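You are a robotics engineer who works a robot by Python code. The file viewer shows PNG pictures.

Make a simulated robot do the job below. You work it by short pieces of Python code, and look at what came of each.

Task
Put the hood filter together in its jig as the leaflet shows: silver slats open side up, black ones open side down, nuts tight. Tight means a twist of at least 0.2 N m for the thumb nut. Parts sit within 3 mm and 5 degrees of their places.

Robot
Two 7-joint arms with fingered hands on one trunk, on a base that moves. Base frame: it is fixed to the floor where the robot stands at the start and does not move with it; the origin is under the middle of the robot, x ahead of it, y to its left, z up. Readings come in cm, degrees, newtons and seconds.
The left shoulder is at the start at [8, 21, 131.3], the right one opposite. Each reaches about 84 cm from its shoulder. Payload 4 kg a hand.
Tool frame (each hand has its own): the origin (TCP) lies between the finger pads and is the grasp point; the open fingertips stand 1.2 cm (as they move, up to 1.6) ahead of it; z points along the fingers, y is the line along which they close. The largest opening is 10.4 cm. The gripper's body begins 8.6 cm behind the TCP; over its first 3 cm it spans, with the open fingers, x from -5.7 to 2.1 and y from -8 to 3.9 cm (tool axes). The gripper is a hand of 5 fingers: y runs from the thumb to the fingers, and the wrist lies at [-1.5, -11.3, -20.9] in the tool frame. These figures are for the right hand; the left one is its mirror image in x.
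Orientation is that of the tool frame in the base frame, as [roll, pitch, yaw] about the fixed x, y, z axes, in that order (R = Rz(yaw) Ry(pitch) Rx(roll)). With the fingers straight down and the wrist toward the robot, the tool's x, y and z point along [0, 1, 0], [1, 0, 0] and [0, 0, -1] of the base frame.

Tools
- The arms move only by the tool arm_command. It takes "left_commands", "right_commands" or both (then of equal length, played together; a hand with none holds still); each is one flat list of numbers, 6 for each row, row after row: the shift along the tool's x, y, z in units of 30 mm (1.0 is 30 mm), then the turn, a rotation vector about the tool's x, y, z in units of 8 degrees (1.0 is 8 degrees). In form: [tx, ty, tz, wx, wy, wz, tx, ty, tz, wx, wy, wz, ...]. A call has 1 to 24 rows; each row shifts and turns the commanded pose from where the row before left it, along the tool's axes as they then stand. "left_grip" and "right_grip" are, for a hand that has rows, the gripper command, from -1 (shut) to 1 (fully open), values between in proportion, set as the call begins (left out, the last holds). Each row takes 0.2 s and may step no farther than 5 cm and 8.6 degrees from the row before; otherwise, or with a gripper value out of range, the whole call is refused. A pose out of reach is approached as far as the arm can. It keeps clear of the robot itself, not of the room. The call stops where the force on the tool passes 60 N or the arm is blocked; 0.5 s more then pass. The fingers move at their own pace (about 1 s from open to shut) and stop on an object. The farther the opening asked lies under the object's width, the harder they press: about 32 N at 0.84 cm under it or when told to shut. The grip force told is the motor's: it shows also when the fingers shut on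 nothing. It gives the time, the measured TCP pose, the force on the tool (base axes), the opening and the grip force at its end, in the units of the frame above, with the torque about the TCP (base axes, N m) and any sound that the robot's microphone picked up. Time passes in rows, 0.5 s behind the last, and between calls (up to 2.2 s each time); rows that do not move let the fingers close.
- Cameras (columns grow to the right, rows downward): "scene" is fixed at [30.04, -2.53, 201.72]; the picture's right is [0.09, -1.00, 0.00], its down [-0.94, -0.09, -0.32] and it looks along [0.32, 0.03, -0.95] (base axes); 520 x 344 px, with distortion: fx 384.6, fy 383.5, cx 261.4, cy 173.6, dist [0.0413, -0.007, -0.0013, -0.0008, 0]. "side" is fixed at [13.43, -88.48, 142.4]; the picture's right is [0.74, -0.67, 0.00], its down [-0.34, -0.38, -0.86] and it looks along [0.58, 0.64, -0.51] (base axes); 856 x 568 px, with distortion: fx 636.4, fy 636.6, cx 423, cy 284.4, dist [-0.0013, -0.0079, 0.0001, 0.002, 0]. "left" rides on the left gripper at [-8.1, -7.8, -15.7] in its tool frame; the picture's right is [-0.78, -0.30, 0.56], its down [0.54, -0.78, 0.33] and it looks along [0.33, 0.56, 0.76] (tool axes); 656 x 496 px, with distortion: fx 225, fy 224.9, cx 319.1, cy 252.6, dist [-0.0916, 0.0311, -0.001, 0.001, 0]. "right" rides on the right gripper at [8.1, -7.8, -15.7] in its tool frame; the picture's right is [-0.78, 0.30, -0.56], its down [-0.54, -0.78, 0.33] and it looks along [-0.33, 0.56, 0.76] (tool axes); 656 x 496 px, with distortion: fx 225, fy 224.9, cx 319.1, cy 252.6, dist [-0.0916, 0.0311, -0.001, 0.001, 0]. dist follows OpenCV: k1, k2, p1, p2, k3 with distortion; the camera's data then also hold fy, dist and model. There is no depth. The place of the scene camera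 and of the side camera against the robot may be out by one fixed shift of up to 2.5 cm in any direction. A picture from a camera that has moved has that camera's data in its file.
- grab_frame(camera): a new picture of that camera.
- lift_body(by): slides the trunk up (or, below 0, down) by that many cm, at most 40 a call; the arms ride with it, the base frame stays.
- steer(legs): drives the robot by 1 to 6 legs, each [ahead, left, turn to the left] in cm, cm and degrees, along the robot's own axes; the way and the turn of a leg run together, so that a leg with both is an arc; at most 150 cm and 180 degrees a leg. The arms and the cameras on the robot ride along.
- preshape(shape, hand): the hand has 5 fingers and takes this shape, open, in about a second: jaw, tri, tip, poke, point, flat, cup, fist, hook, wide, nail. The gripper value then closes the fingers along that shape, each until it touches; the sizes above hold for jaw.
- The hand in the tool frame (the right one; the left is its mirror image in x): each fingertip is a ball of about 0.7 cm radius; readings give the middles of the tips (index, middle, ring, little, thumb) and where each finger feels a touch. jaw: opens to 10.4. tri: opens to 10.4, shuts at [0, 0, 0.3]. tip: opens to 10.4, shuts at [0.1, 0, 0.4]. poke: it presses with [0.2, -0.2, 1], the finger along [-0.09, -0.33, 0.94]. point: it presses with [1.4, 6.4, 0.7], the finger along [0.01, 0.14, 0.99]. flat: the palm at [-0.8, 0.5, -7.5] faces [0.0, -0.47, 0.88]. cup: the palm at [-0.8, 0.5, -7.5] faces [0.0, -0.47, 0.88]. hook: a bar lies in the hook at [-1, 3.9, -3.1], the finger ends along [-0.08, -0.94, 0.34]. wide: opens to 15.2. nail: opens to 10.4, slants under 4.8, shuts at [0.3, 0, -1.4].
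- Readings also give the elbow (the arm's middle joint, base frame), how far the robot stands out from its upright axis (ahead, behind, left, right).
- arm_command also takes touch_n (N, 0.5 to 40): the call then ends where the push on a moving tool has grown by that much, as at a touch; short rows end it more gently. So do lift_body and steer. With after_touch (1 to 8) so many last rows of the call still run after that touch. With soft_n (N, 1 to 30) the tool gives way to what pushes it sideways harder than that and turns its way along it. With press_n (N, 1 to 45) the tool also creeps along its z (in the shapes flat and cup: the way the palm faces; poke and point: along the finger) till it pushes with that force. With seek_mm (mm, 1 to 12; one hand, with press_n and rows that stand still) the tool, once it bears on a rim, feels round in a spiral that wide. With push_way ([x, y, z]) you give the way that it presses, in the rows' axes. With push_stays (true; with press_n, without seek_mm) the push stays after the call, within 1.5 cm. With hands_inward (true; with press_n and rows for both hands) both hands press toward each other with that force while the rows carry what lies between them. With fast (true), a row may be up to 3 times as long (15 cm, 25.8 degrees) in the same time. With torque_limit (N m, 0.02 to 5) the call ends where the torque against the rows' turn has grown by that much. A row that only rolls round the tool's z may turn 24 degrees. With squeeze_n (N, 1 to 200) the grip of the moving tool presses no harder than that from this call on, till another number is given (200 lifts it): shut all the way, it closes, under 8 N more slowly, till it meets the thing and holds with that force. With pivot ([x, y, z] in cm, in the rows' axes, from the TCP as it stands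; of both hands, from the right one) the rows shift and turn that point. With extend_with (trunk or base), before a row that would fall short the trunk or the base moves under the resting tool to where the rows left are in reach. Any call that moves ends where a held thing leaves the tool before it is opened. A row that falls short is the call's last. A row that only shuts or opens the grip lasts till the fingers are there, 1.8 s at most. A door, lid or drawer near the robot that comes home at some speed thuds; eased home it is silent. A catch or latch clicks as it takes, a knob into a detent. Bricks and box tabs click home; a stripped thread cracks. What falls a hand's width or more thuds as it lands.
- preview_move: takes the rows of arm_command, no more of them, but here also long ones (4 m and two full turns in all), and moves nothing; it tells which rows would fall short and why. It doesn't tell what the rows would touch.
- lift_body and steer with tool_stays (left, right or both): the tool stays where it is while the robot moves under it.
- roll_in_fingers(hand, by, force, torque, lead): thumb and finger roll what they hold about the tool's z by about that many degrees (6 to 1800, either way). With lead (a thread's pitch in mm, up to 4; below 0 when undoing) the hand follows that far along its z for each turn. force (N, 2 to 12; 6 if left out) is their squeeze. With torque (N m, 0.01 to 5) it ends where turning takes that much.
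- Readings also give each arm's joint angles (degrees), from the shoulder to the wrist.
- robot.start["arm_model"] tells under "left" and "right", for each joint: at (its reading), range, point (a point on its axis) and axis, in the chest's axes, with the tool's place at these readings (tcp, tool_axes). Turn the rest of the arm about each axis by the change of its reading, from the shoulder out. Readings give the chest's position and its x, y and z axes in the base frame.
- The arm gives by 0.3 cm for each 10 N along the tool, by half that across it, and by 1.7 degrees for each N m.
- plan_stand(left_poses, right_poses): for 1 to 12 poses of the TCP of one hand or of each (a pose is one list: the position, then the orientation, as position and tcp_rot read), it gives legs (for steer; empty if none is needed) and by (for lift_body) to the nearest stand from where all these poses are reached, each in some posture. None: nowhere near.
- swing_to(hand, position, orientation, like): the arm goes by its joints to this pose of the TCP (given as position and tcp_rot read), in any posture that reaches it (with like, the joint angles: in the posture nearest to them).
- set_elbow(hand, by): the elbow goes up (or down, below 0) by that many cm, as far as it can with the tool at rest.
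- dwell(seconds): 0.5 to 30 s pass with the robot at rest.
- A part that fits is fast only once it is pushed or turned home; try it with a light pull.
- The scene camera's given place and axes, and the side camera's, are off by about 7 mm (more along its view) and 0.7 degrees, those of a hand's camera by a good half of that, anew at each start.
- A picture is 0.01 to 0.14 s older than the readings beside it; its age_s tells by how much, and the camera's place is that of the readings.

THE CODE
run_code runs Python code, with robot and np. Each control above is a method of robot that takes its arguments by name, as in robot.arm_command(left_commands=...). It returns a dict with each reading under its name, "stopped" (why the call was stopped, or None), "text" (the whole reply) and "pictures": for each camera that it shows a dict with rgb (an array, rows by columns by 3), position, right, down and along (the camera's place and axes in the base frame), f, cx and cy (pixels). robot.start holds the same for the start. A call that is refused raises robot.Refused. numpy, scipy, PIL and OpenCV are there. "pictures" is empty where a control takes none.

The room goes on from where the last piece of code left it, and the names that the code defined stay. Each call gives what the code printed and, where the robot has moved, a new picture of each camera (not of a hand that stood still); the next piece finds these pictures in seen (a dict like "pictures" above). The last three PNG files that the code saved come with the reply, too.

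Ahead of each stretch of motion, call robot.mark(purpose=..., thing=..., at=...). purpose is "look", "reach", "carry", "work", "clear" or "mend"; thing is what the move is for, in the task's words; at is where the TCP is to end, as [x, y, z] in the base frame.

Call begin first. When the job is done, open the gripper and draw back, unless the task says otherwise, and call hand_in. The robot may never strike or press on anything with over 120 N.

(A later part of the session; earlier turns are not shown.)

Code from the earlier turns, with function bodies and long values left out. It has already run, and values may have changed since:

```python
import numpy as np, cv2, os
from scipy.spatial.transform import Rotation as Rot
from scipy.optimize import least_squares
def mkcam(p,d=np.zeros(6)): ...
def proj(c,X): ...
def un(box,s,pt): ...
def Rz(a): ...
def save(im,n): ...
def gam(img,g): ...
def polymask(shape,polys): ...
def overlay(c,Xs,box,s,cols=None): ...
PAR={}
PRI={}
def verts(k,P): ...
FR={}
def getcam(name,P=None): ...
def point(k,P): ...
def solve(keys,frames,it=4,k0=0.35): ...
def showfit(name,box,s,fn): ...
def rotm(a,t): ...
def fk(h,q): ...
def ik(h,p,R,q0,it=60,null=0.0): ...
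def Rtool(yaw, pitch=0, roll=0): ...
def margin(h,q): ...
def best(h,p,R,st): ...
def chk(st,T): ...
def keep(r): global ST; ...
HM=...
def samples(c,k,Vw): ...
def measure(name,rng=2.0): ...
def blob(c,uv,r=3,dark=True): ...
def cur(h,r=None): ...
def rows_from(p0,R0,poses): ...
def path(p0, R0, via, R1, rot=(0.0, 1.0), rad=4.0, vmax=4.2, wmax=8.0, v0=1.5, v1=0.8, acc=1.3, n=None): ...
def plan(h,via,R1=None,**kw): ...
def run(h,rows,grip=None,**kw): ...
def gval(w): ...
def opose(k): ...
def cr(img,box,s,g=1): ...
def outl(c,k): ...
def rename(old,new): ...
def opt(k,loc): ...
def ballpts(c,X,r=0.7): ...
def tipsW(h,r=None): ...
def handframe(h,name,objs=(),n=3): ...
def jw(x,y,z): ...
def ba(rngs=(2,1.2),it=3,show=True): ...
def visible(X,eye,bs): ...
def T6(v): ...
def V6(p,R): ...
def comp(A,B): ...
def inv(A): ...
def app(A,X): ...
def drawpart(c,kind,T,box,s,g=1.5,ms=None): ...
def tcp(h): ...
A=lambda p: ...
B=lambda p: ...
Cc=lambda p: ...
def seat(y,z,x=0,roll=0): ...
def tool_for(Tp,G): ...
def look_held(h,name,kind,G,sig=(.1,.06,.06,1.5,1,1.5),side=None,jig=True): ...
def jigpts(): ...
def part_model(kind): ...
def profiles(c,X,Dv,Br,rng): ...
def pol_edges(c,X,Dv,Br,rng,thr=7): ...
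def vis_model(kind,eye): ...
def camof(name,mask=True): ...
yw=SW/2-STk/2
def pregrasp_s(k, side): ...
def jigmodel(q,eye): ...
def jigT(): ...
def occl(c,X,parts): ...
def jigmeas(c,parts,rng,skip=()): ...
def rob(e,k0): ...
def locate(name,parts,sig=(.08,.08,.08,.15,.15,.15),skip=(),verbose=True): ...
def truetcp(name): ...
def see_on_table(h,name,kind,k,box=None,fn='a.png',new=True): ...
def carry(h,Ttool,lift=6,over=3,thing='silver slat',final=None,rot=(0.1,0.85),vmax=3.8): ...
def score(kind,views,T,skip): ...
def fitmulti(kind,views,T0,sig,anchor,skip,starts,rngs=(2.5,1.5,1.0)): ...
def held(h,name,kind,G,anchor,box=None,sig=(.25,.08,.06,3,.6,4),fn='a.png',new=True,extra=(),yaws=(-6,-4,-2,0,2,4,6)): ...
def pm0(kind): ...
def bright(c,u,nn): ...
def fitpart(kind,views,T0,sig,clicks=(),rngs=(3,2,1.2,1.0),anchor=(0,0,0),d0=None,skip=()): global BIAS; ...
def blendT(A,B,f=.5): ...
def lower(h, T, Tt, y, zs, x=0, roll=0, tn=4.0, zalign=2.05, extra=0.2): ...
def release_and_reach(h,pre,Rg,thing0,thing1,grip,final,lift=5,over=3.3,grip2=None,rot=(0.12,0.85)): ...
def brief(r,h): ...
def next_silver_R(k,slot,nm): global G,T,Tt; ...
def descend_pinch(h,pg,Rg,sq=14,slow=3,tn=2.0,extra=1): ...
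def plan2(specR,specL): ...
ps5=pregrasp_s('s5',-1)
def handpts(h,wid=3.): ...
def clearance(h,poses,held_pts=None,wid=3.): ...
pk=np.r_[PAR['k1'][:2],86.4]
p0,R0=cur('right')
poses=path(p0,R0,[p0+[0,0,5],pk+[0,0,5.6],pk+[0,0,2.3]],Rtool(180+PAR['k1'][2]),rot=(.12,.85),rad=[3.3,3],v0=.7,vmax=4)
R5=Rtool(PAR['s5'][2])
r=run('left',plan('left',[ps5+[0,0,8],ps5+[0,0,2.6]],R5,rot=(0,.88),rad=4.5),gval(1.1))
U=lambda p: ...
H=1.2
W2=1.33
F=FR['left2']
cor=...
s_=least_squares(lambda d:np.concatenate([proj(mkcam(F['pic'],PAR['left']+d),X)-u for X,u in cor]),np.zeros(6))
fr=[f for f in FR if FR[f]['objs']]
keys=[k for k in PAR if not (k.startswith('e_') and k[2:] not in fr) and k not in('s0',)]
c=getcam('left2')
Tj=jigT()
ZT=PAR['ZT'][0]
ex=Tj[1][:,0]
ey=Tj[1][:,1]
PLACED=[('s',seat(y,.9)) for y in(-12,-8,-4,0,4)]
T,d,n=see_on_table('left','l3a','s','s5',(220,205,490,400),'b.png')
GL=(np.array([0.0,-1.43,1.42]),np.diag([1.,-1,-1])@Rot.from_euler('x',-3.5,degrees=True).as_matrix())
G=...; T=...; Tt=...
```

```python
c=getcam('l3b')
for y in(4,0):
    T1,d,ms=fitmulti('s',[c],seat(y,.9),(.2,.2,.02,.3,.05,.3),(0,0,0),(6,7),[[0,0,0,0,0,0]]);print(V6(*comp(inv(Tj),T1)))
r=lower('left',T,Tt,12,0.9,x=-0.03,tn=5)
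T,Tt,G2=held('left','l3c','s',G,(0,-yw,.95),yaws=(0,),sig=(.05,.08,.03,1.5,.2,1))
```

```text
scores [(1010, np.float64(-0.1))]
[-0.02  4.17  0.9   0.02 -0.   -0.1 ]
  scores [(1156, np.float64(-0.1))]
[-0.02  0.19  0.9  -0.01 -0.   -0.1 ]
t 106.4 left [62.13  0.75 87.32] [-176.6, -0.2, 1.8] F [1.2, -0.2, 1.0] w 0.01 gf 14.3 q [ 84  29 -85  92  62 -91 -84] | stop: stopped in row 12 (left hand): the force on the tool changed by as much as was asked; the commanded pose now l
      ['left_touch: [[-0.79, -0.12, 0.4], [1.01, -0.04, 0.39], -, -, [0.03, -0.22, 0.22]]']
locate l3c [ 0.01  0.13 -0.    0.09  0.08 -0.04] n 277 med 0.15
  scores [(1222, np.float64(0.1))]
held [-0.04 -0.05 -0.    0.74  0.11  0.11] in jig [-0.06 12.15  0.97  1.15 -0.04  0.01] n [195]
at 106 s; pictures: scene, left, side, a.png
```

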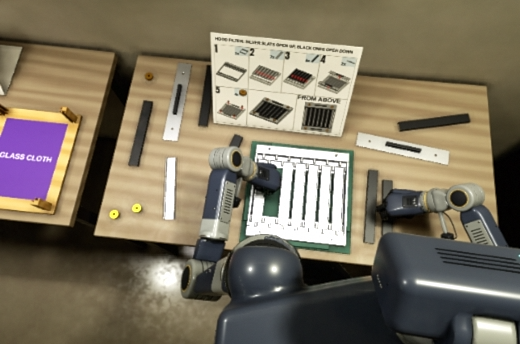

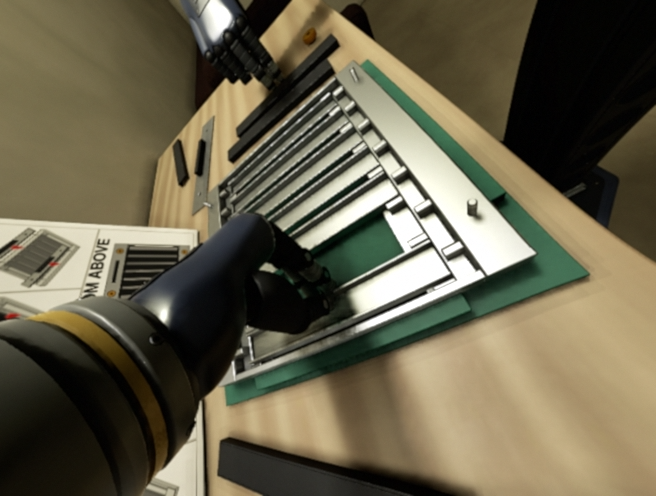

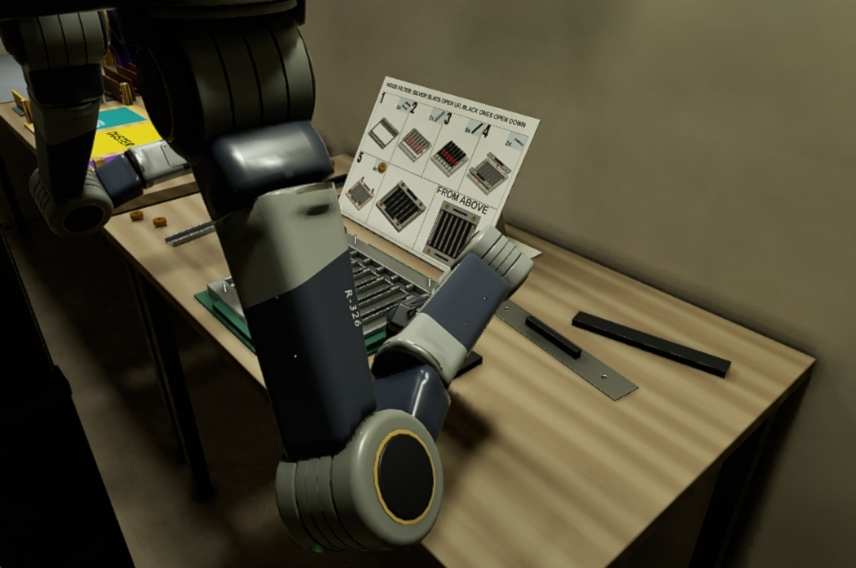

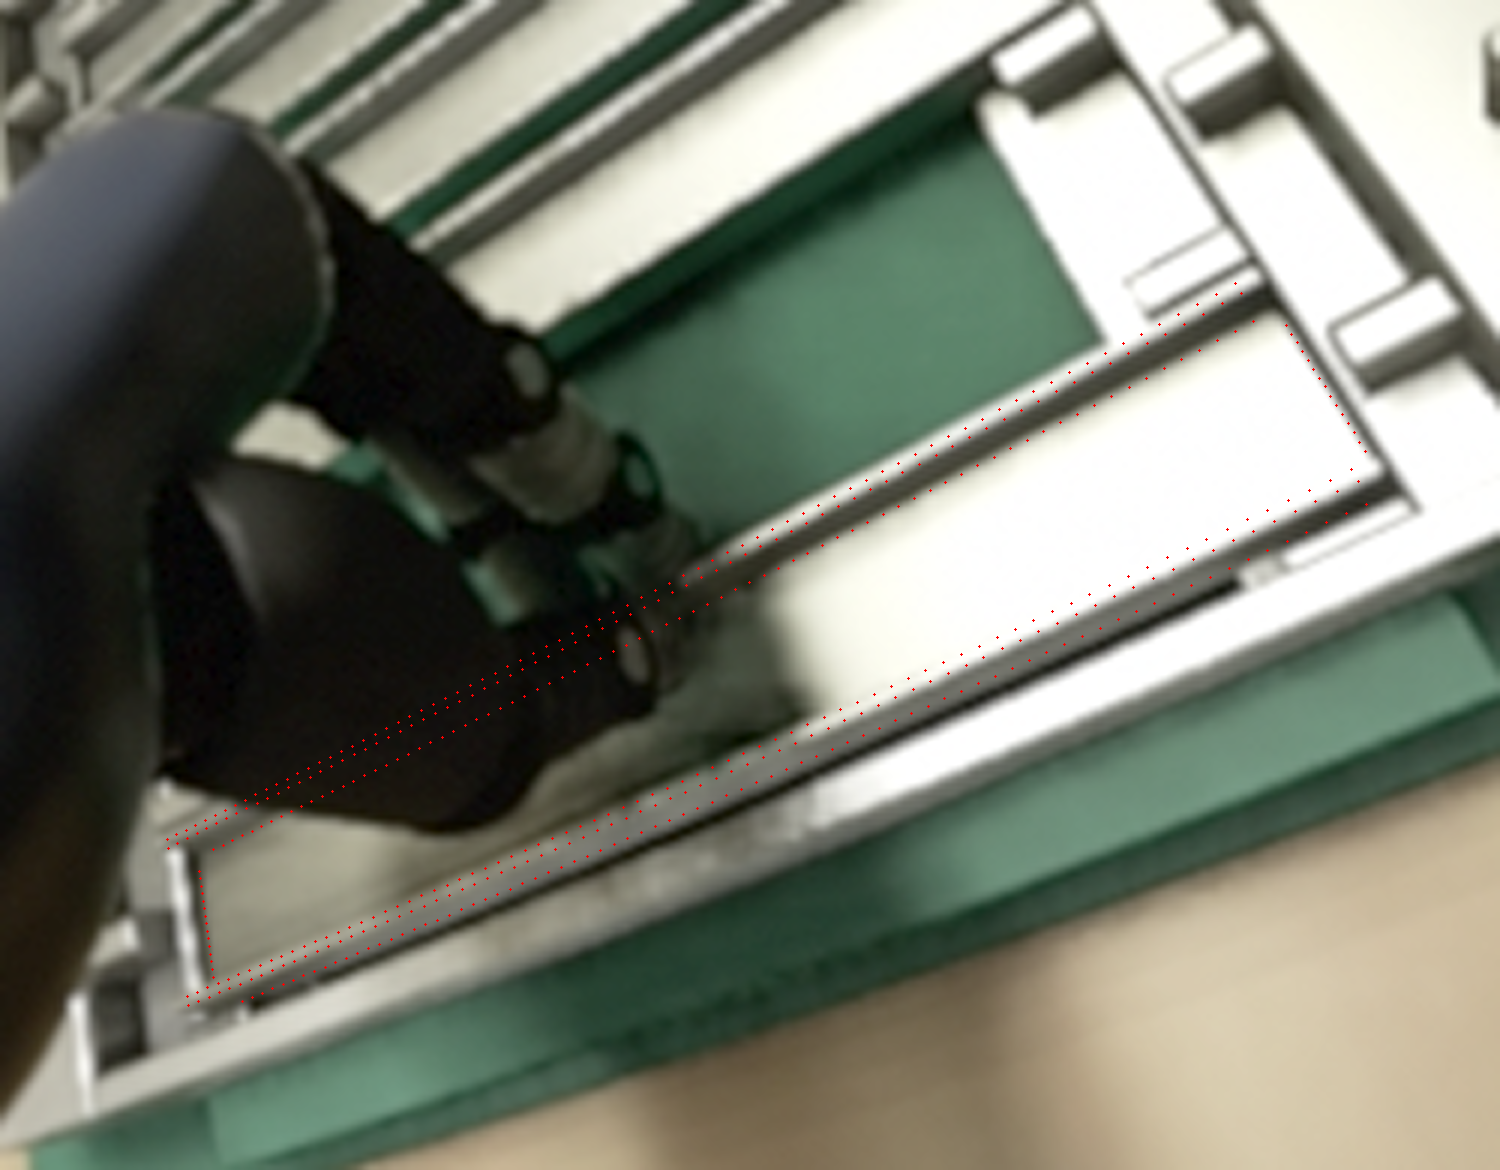

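```python
PLACED.append(('s',seat(12,.9)))
ps=pregrasp_s('s6',-1)+[0,-.1,0];R6_=Rtool(PAR['s6'][2])
p0,R0=cur('left')
print(robot.preview_move(left_commands=plan('left',[p0+[0,0,5],ps+[0,0,5.3],ps+[0,0,2],ps],R6_,rot=(.12,.8),rad=[3.3,3,.1]))['text'][:200])
release_and_reach('left',ps+[0,0,2.1],R6_,'silver slat','silver slat',gval(1.1),ps)
T,d,n=see_on_table('left','l4a','s','s6',(220,205,490,400),'b.png')
if n>120 and abs(d[:2]).max()<0.4:
    pg=app(T,[0,-yw-0.03,1.54]);Rg=Rtool(V6(*T)[5]*.5+PAR['s6'][2]*.5)
    if descend_pinch('left',pg,Rg,extra=0):
        zg=ST['left_position'][2]-ZT;GL2=(np.array([0.08,-1.52,0.5*zg+0.5*1.54]),GL[1]@Rz(-1.5))
        carry('left',tool_for(seat(8.1,3.05,-.04),GL2),final=tool_for(seat(8,0.9),GL2)[0],lift=6.5)
        T,Tt,G=held('left','l4b','s',GL2,(0,-yw,.95),sig=(.25,.08,.04,1.5,.3,4),yaws=(-4,-2.5,-1,0.5,2,3.5,5))
        print(ST['left_fingertips'],zg)
```

```text
every row is in reach
left fingertips at the last pose, as now bent (base frame): [[60.5, 28.4, 85.9], [62.3, 28.6, 85.9], [63.6, 29.8, 92.8], [64.8, 30.0, 93.4], [61.1, 29.6, 86.0]]
t 107.9 left [62.13  0.74 87.28] [-176.6, -0.2, 1.8] F [-0.8, 0.4, -0.6] w 1.04 gf 0.1 q [ 84  29 -85  92  62 -91 -84] | stop: 
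      ['left_mean force: [-0.16, 0.01, 0.37]']
t 110.6 left [61.1  29.11 88.5 ] [179.8, 0.3, 7.1] F [0.4, 0.1, -0.2] w 1.04 gf 0.1 q [  78   55  -65   42   80 -100 -122] | stop: 
seen s6 [-0.04 -0.12  0.01  0.   -0.    0.09] [61.01 30.27 84.99  0.   -0.    7.29] n 186
t 112.2 left [61.23 28.94 86.64] [-179.9, -0.1, 7.6] F [0.8, 0.1, 0.2] w 1.04 gf 0.0 q [  77   54  -65   40   79  -98 -124] | stop: 
t 113.5 left [61.26 28.87 86.41] [-179.9, -0.1, 7.6] F [0.7, -0.2, 0.1] w 0.1 gf 13.5 q [  77   54  -65   40   79  -98 -124] | stop: 
      ['left_mean force: [0.12, -0.3, 0.34]', 'left_touch: [[-0.84, 0.13, 0.34], [0.89, 0.0, 0.28], -, -, [-0.01, -0.05, 0.26]]']
t 116.6 left [62.07 -3.34 89.56] [-176.6, 0.1, 0.4] F [-0.2, 0.1, 0.5] w 0.1 gf 13.9 q [ 79  28 -85  97  61 -92 -76] | stop: 
      ['left_touch: [[-0.85, 0.09, 0.41], [1.0, 0.13, 0.31], -, -, [0.15, -0.09, 0.25]]']
locate l4b [ 0.08  0.23 -0.08  0.09 -0.04  0.08] n 252 med 0.17
  scores [(930, np.float64(0.5)), (930, np.float64(0.5)), (647, np.float64(1.4)), (536, np.float64(2.8)), (333, np.float64(-1.3)), (332, np.float64(-1.4)), (144, np.float64(-3.3))]
held [-0.09 -0.16 -0.01 -0.64  0.27  0.53] in jig [-0.19  7.98  3.13 -0.8   0.33  0.69] n [167]
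[[-0.77, 0.48, 0.28], [0.98, 0.61, 0.33], [2.5, -0.51, -6.42], [3.76, -0.5, -7.06], [0.14, -0.58, 0.2]] 1.4241001228243704
at 117 s; pictures: scene, left, side, b.png, a.png
```

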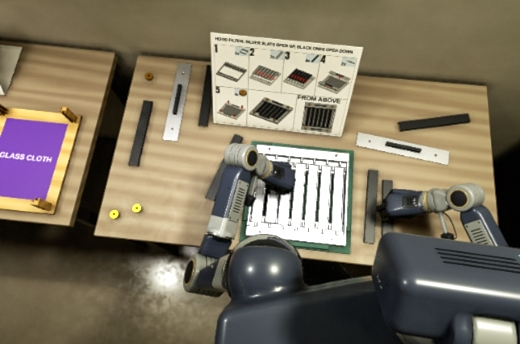

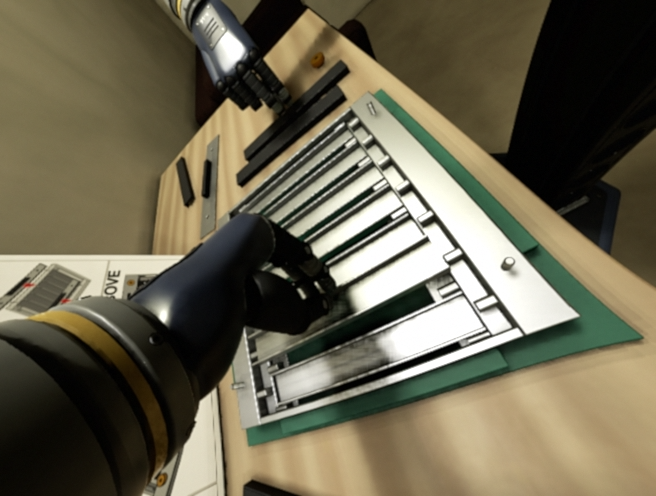

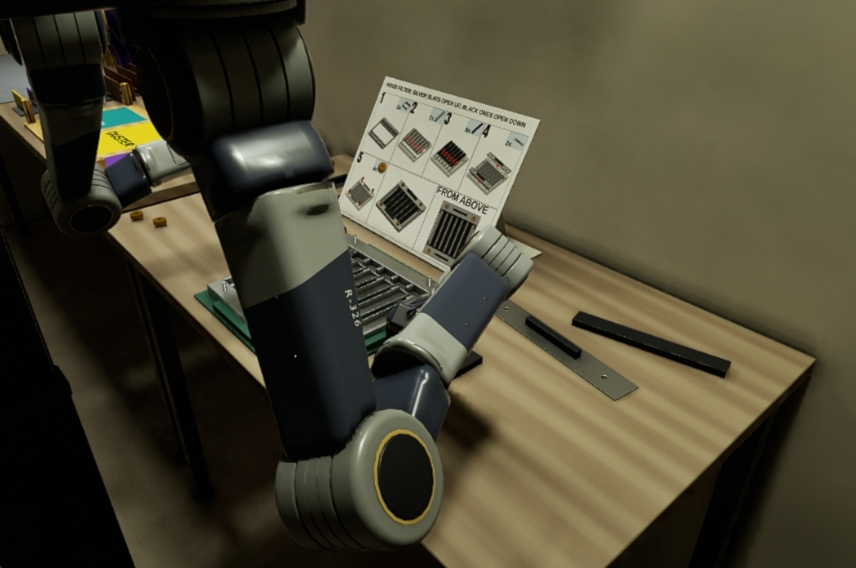

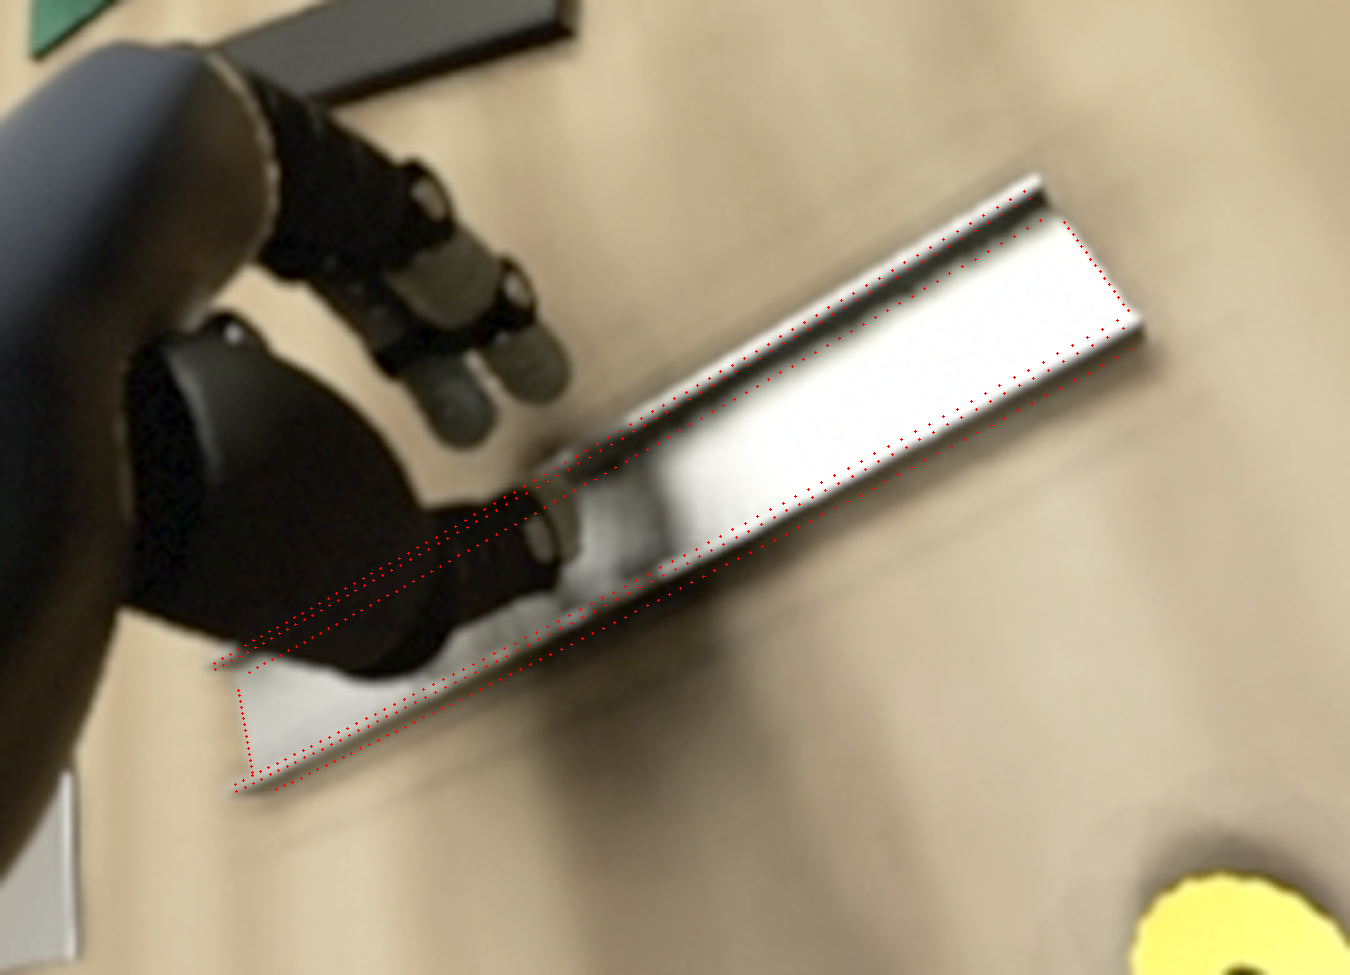

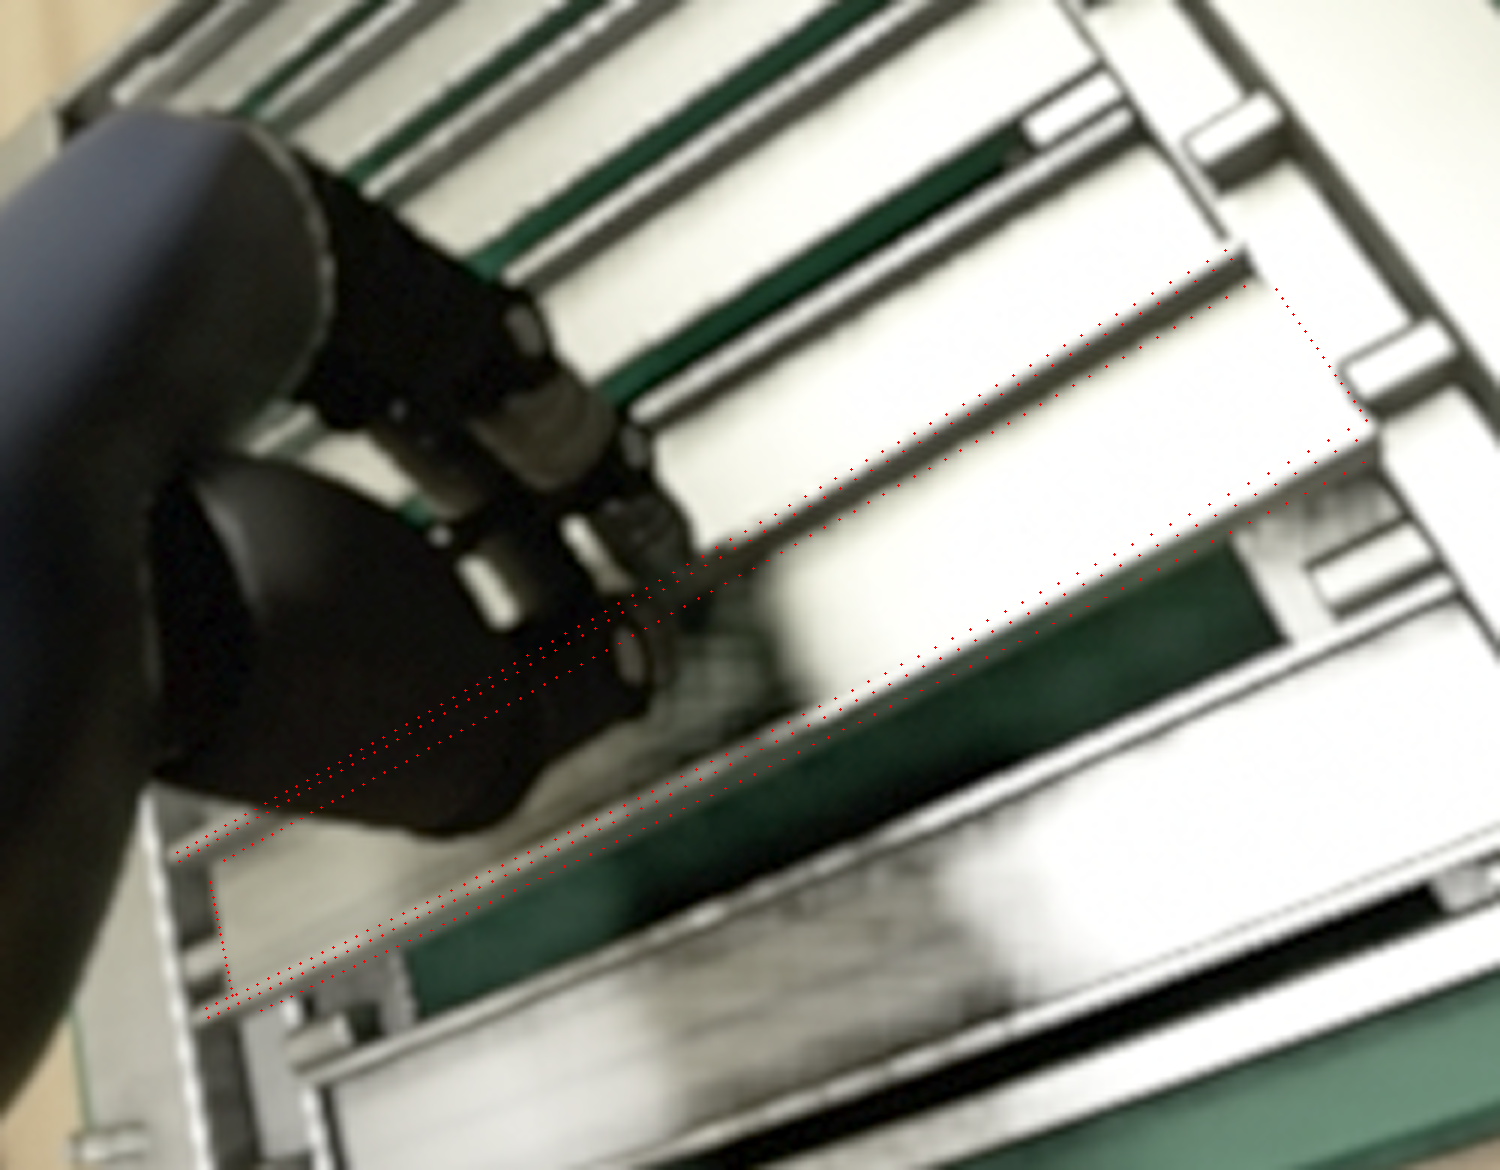

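```python
r=lower('left',T,Tt,8.1,0.9,x=-0.07,tn=3.5,extra=0.1)
print(r['left_fingertips'])
T,Tt,G2=held('left','l4c','s',G,(0,-yw,.95),yaws=(0,),sig=(.05,.08,.03,1.5,.2,1))
```

```text
t 118.7 left [62.32 -3.14 88.04] [-175.7, -0.2, -0.7] F [0.8, -0.1, 0.3] w 0.13 gf 14.4 q [ 79  28 -86  95  60 -90 -79] | stop: stopped in row 8 (left hand): the force on the tool changed by as much as was asked; the commanded pose now li
      ['left_touch: [[-0.82, -0.06, 0.29], [0.98, 0.15, 0.27], -, -, [0.08, -0.07, 0.27]]']
[[-0.84, 0.5, 0.31], [0.98, 0.61, 0.33], [2.5, -0.34, -6.52], [3.76, -0.5, -7.06], [0.14, -0.66, 0.14]]
locate l4c [-0.09  0.09 -0.17 -0.09 -0.    0.06] n 194 med 0.16
  scores [(1043, np.float64(-0.2))]
held [-0.07 -0.07  0.02  0.67 -0.02 -0.19] in jig [ 0.08  8.09  1.86  0.92  0.01 -0.49] n [179]
at 119 s; pictures: scene, left, side, a.png
```

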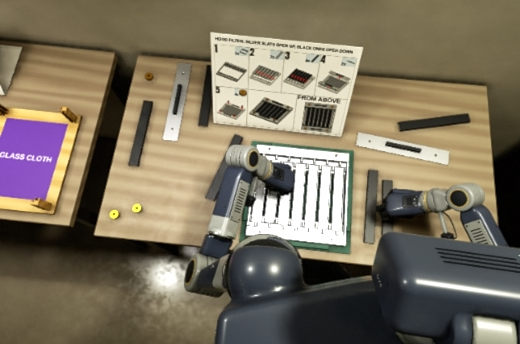

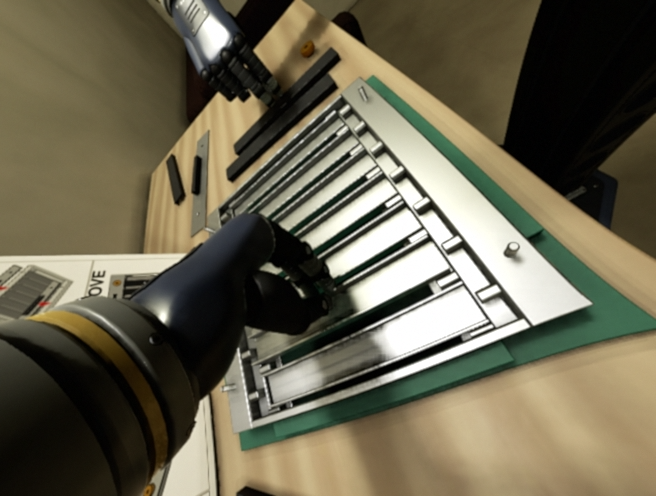

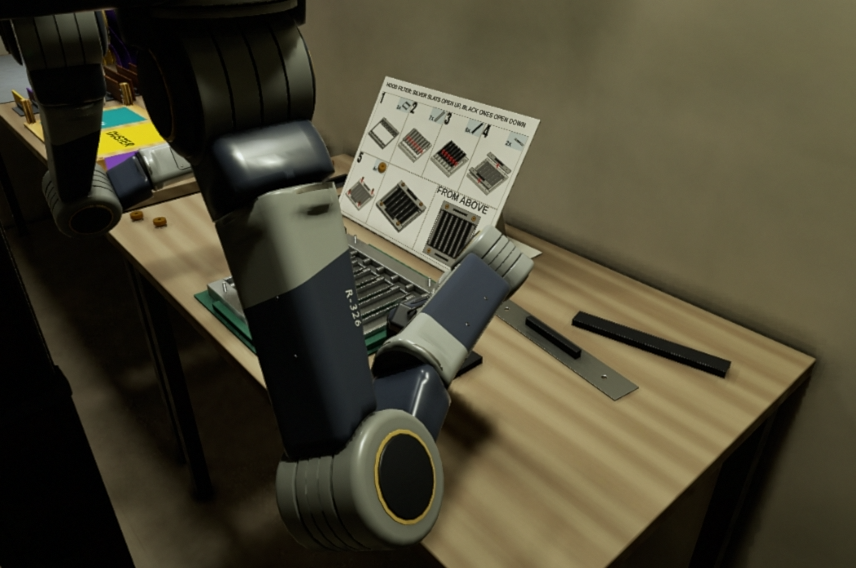

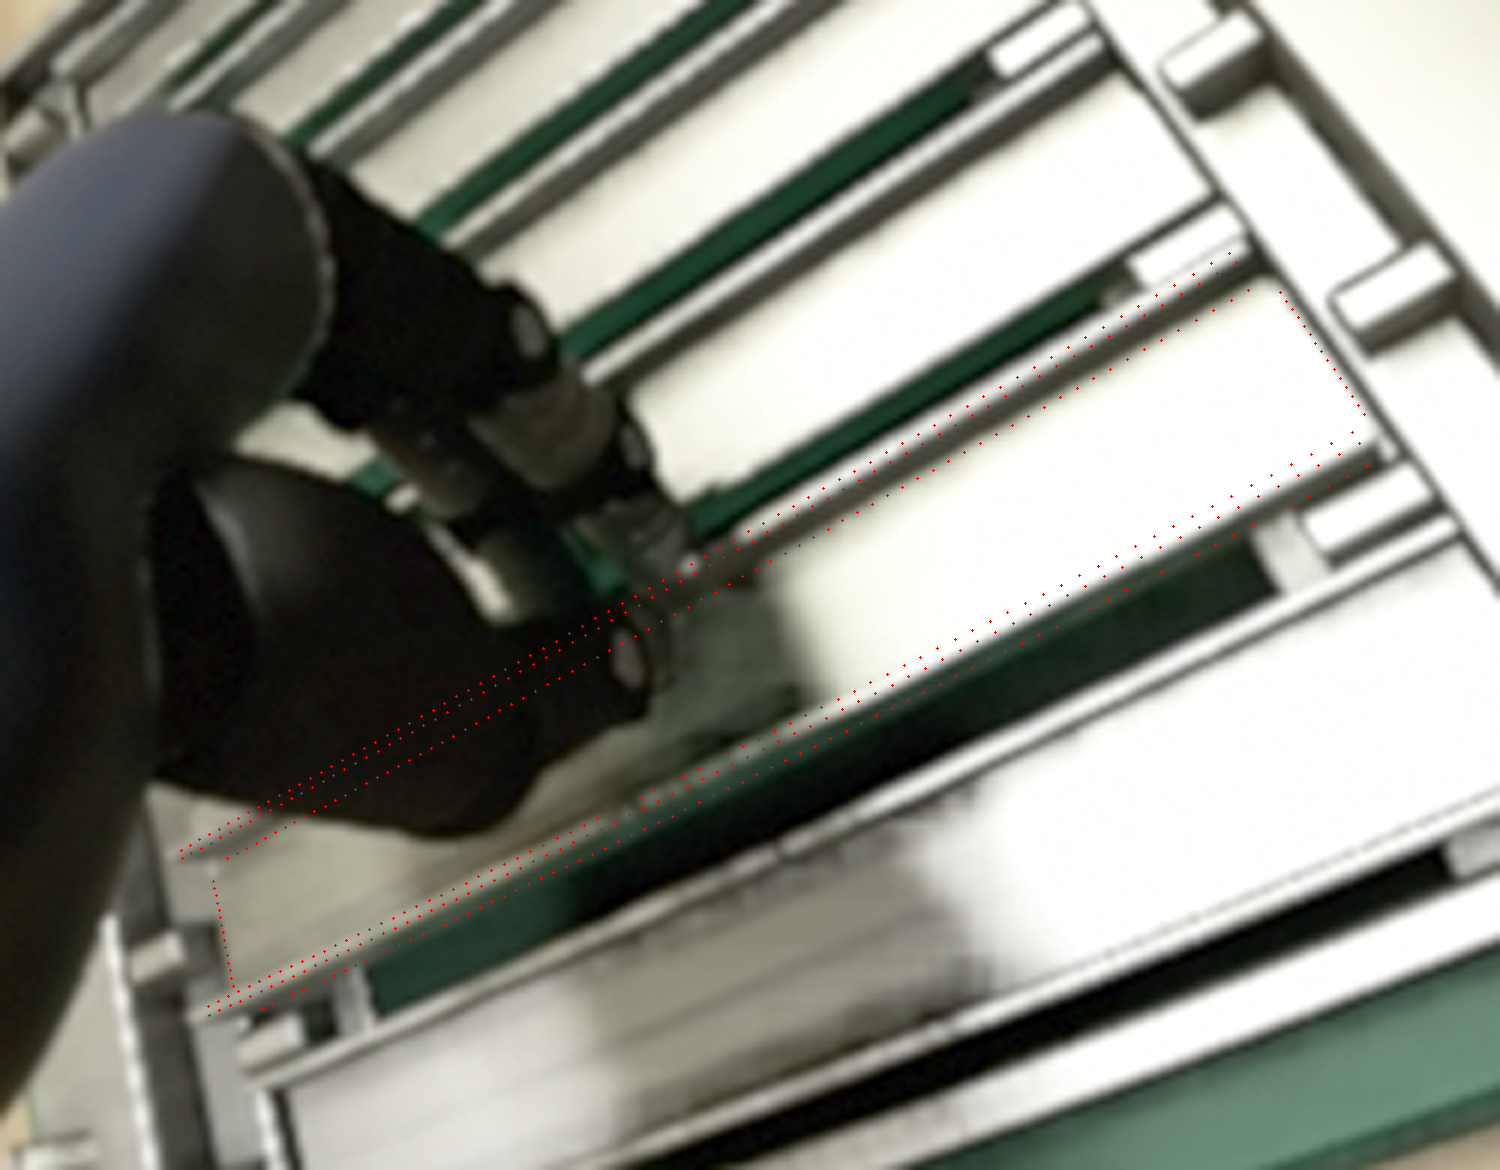

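```python
p0,R0=cur('left');b=p0-0.15*ex+0.03*ey
poses=[(p0-0.09*ex+0.02*ey,R0),(b+[0,0,-0.05],R0)]+[(b+[0,0,-0.05-0.11*i],R0) for i in range(1,8)]
r=run('left',rows_from(p0,R0,poses),touch_n=4.0);print(r['left_fingertips'])
T,Tt,G2=held('left','l4d','s',G,(0,-yw,.95),yaws=(0,),sig=(.05,.08,.03,1.5,.2,1))
```

```text
t 120.1 left [62.13 -3.19 88.04] [-175.7, -0.2, -0.7] F [0.4, 1.0, 1.3] w 0.15 gf 13.9 q [ 79  27 -86  95  60 -90 -79] | stop: stopped in row 5 (left hand): the force on the tool changed by as much as was asked; the commanded pose now li
      ['left_touch: [[-0.82, 0.09, 0.35], [0.99, 0.2, 0.32], -, -, [0.13, -0.16, 0.24]]']
[[-0.81, 0.51, 0.27], [1.02, 0.52, 0.38], [2.5, -0.34, -6.52], [3.76, -0.5, -7.06], [0.14, -0.66, 0.14]]
locate l4d [ 0.04  0.19 -0.01  0.04 -0.03 -0.09] n 235 med 0.17
  scores [(1130, np.float64(0.2))]
held [-0.    0.17  0.02  0.58 -0.12  0.17] in jig [-0.07  8.28  1.64  0.67 -0.   -0.07] n [186]
at 120 s; pictures: scene, side, a.png
```

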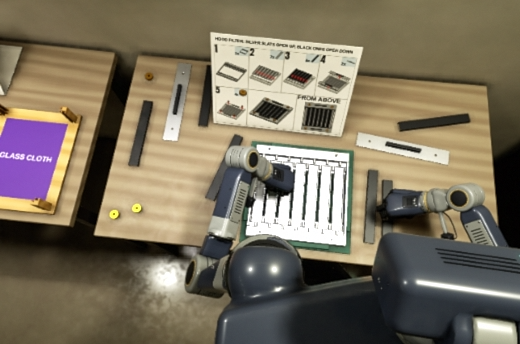

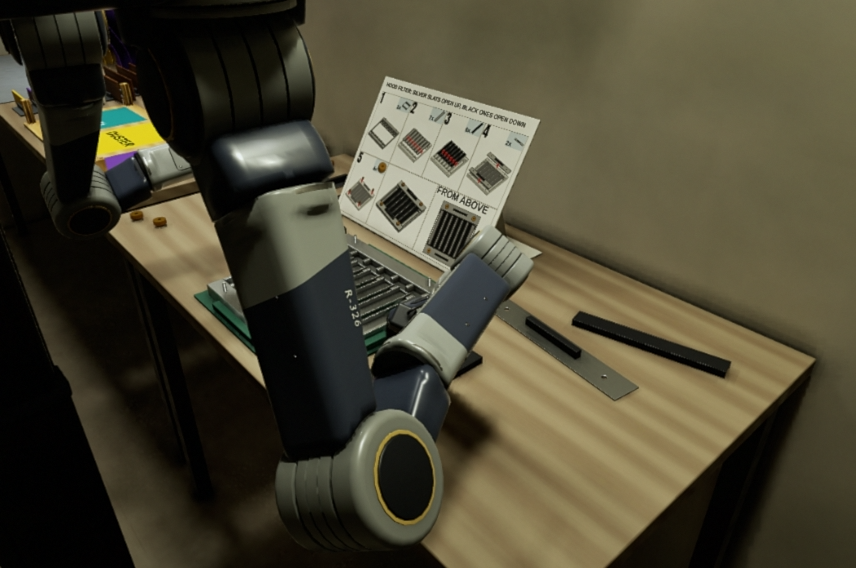

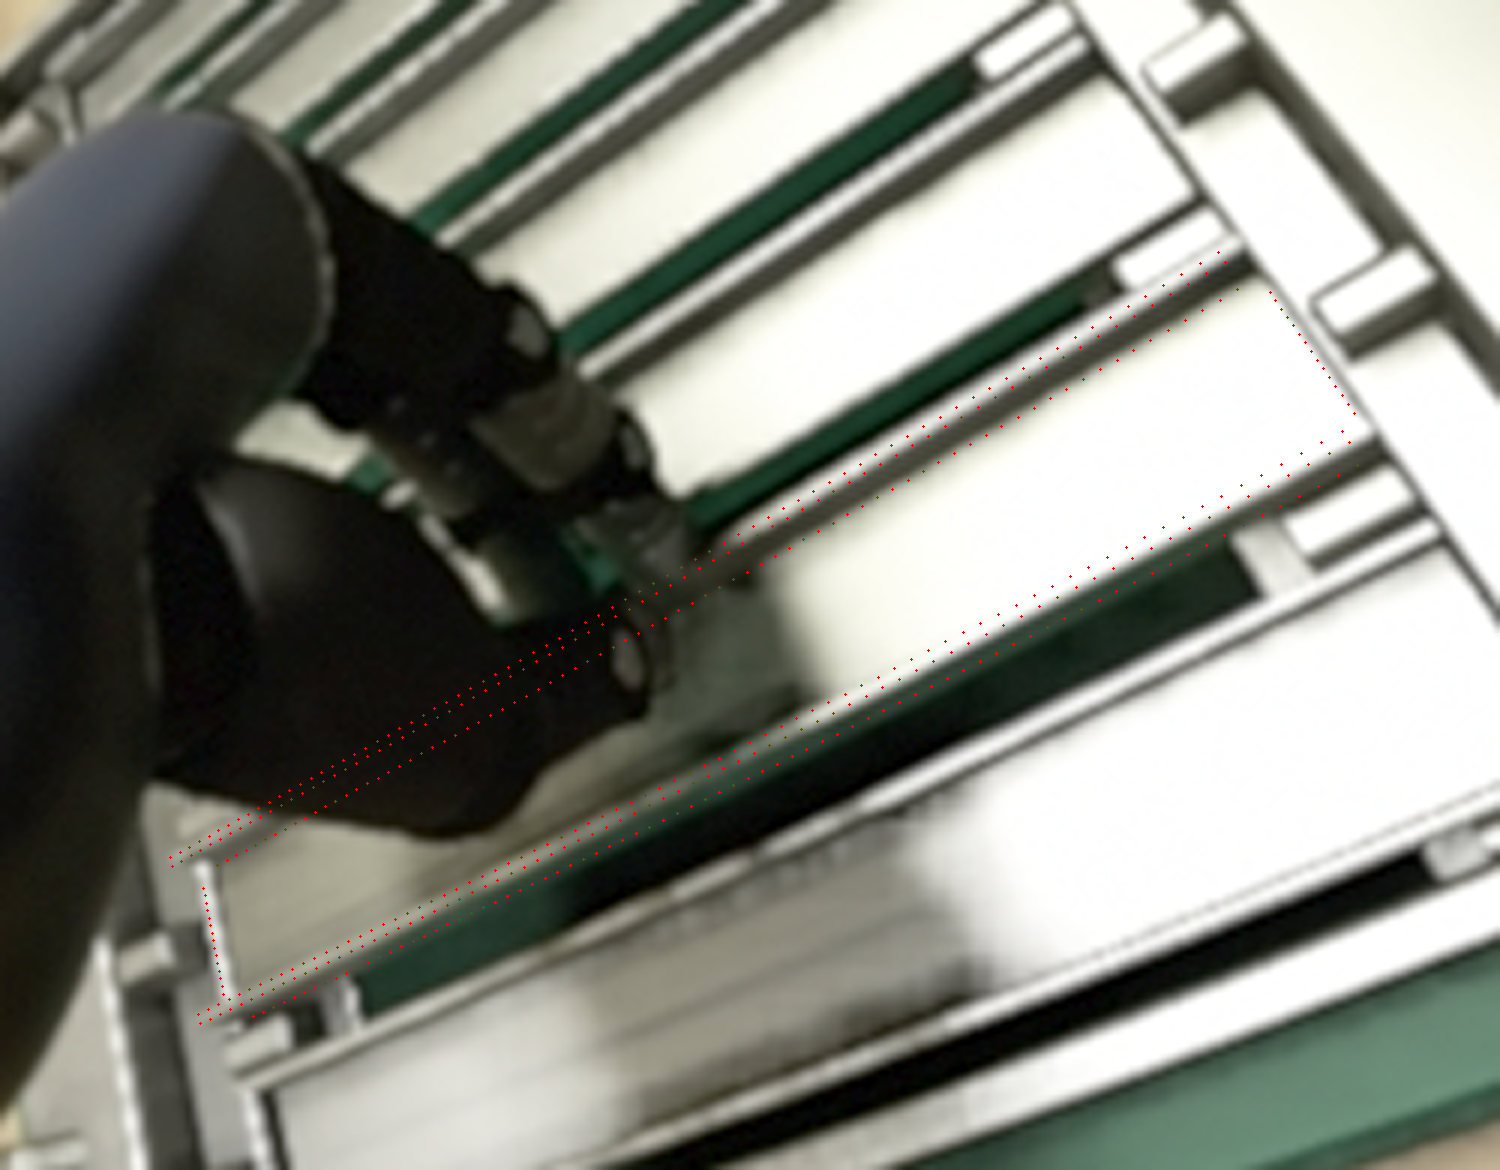

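```python
p0,R0=cur('left')
r=run('left',rows_from(p0,R0,[(p0+0.1*ex,R0)]))
T,Tt,G2=held('left','l4e','s',G,(0,-yw,.95),yaws=(0,),sig=(.02,.08,.03,1.5,.2,1),fn='b.png')
robot.mark(purpose='clear',thing='silver slat',at=[float(x) for x in p0+[0,0,4]])
r=run('left',[0]*6,gval(0.7))
T,Tt,G2=held('left','l4f','s',comp(inv(cur('left')),seat(8.1,.9)),(0,0,0),yaws=(0,),sig=(.1,.15,.05,1.,.3,1))
```

```text
t 120.8 left [62.23 -3.21 87.89] [-175.7, -0.2, -0.7] F [-0.6, -0.3, 0.0] w 0.15 gf 14.1 q [ 79  27 -86  95  60 -90 -79] | stop: 
      ['left_touch: [[-0.79, 0.03, 0.27], [0.97, 0.19, 0.3], -, -, [0.12, -0.07, 0.33]]']
locate l4e [ 0.08  0.22 -0.13  0.1   0.02 -0.04] n 255 med 0.17
  scores [(1054, np.float64(0.1))]
held [ 0.02  0.06  0.02  0.34 -0.19  0.06] in jig [-0.02  8.22  1.55  0.43 -0.04 -0.27] n [183]
t 121.7 left [62.19 -3.18 87.88] [-175.7, -0.2, -0.7] F [-0.1, 2.0, 0.8] w 0.63 gf 0.0 q [ 79  27 -86  95  60 -90 -79] | stop: 
      ['left_mean force: [-0.09, 0.43, 0.68]', 'left_touch: [[-0.65, 1.24, 0.68], [1.02, 1.25, 0.67], -, -, -]']
locate l4f [ 0.05  0.05  0.    0.15  0.01 -0.08] n 260 med 0.15
  scores [(1125, np.float64(0.1))]
held [ 0.01  0.1   0.01 -1.02  0.07  0.09] in jig [-0.04  8.21  0.87 -1.15  0.17  0.08] n [181]
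at 122 s; pictures: scene, left, side, b.png, a.png
```

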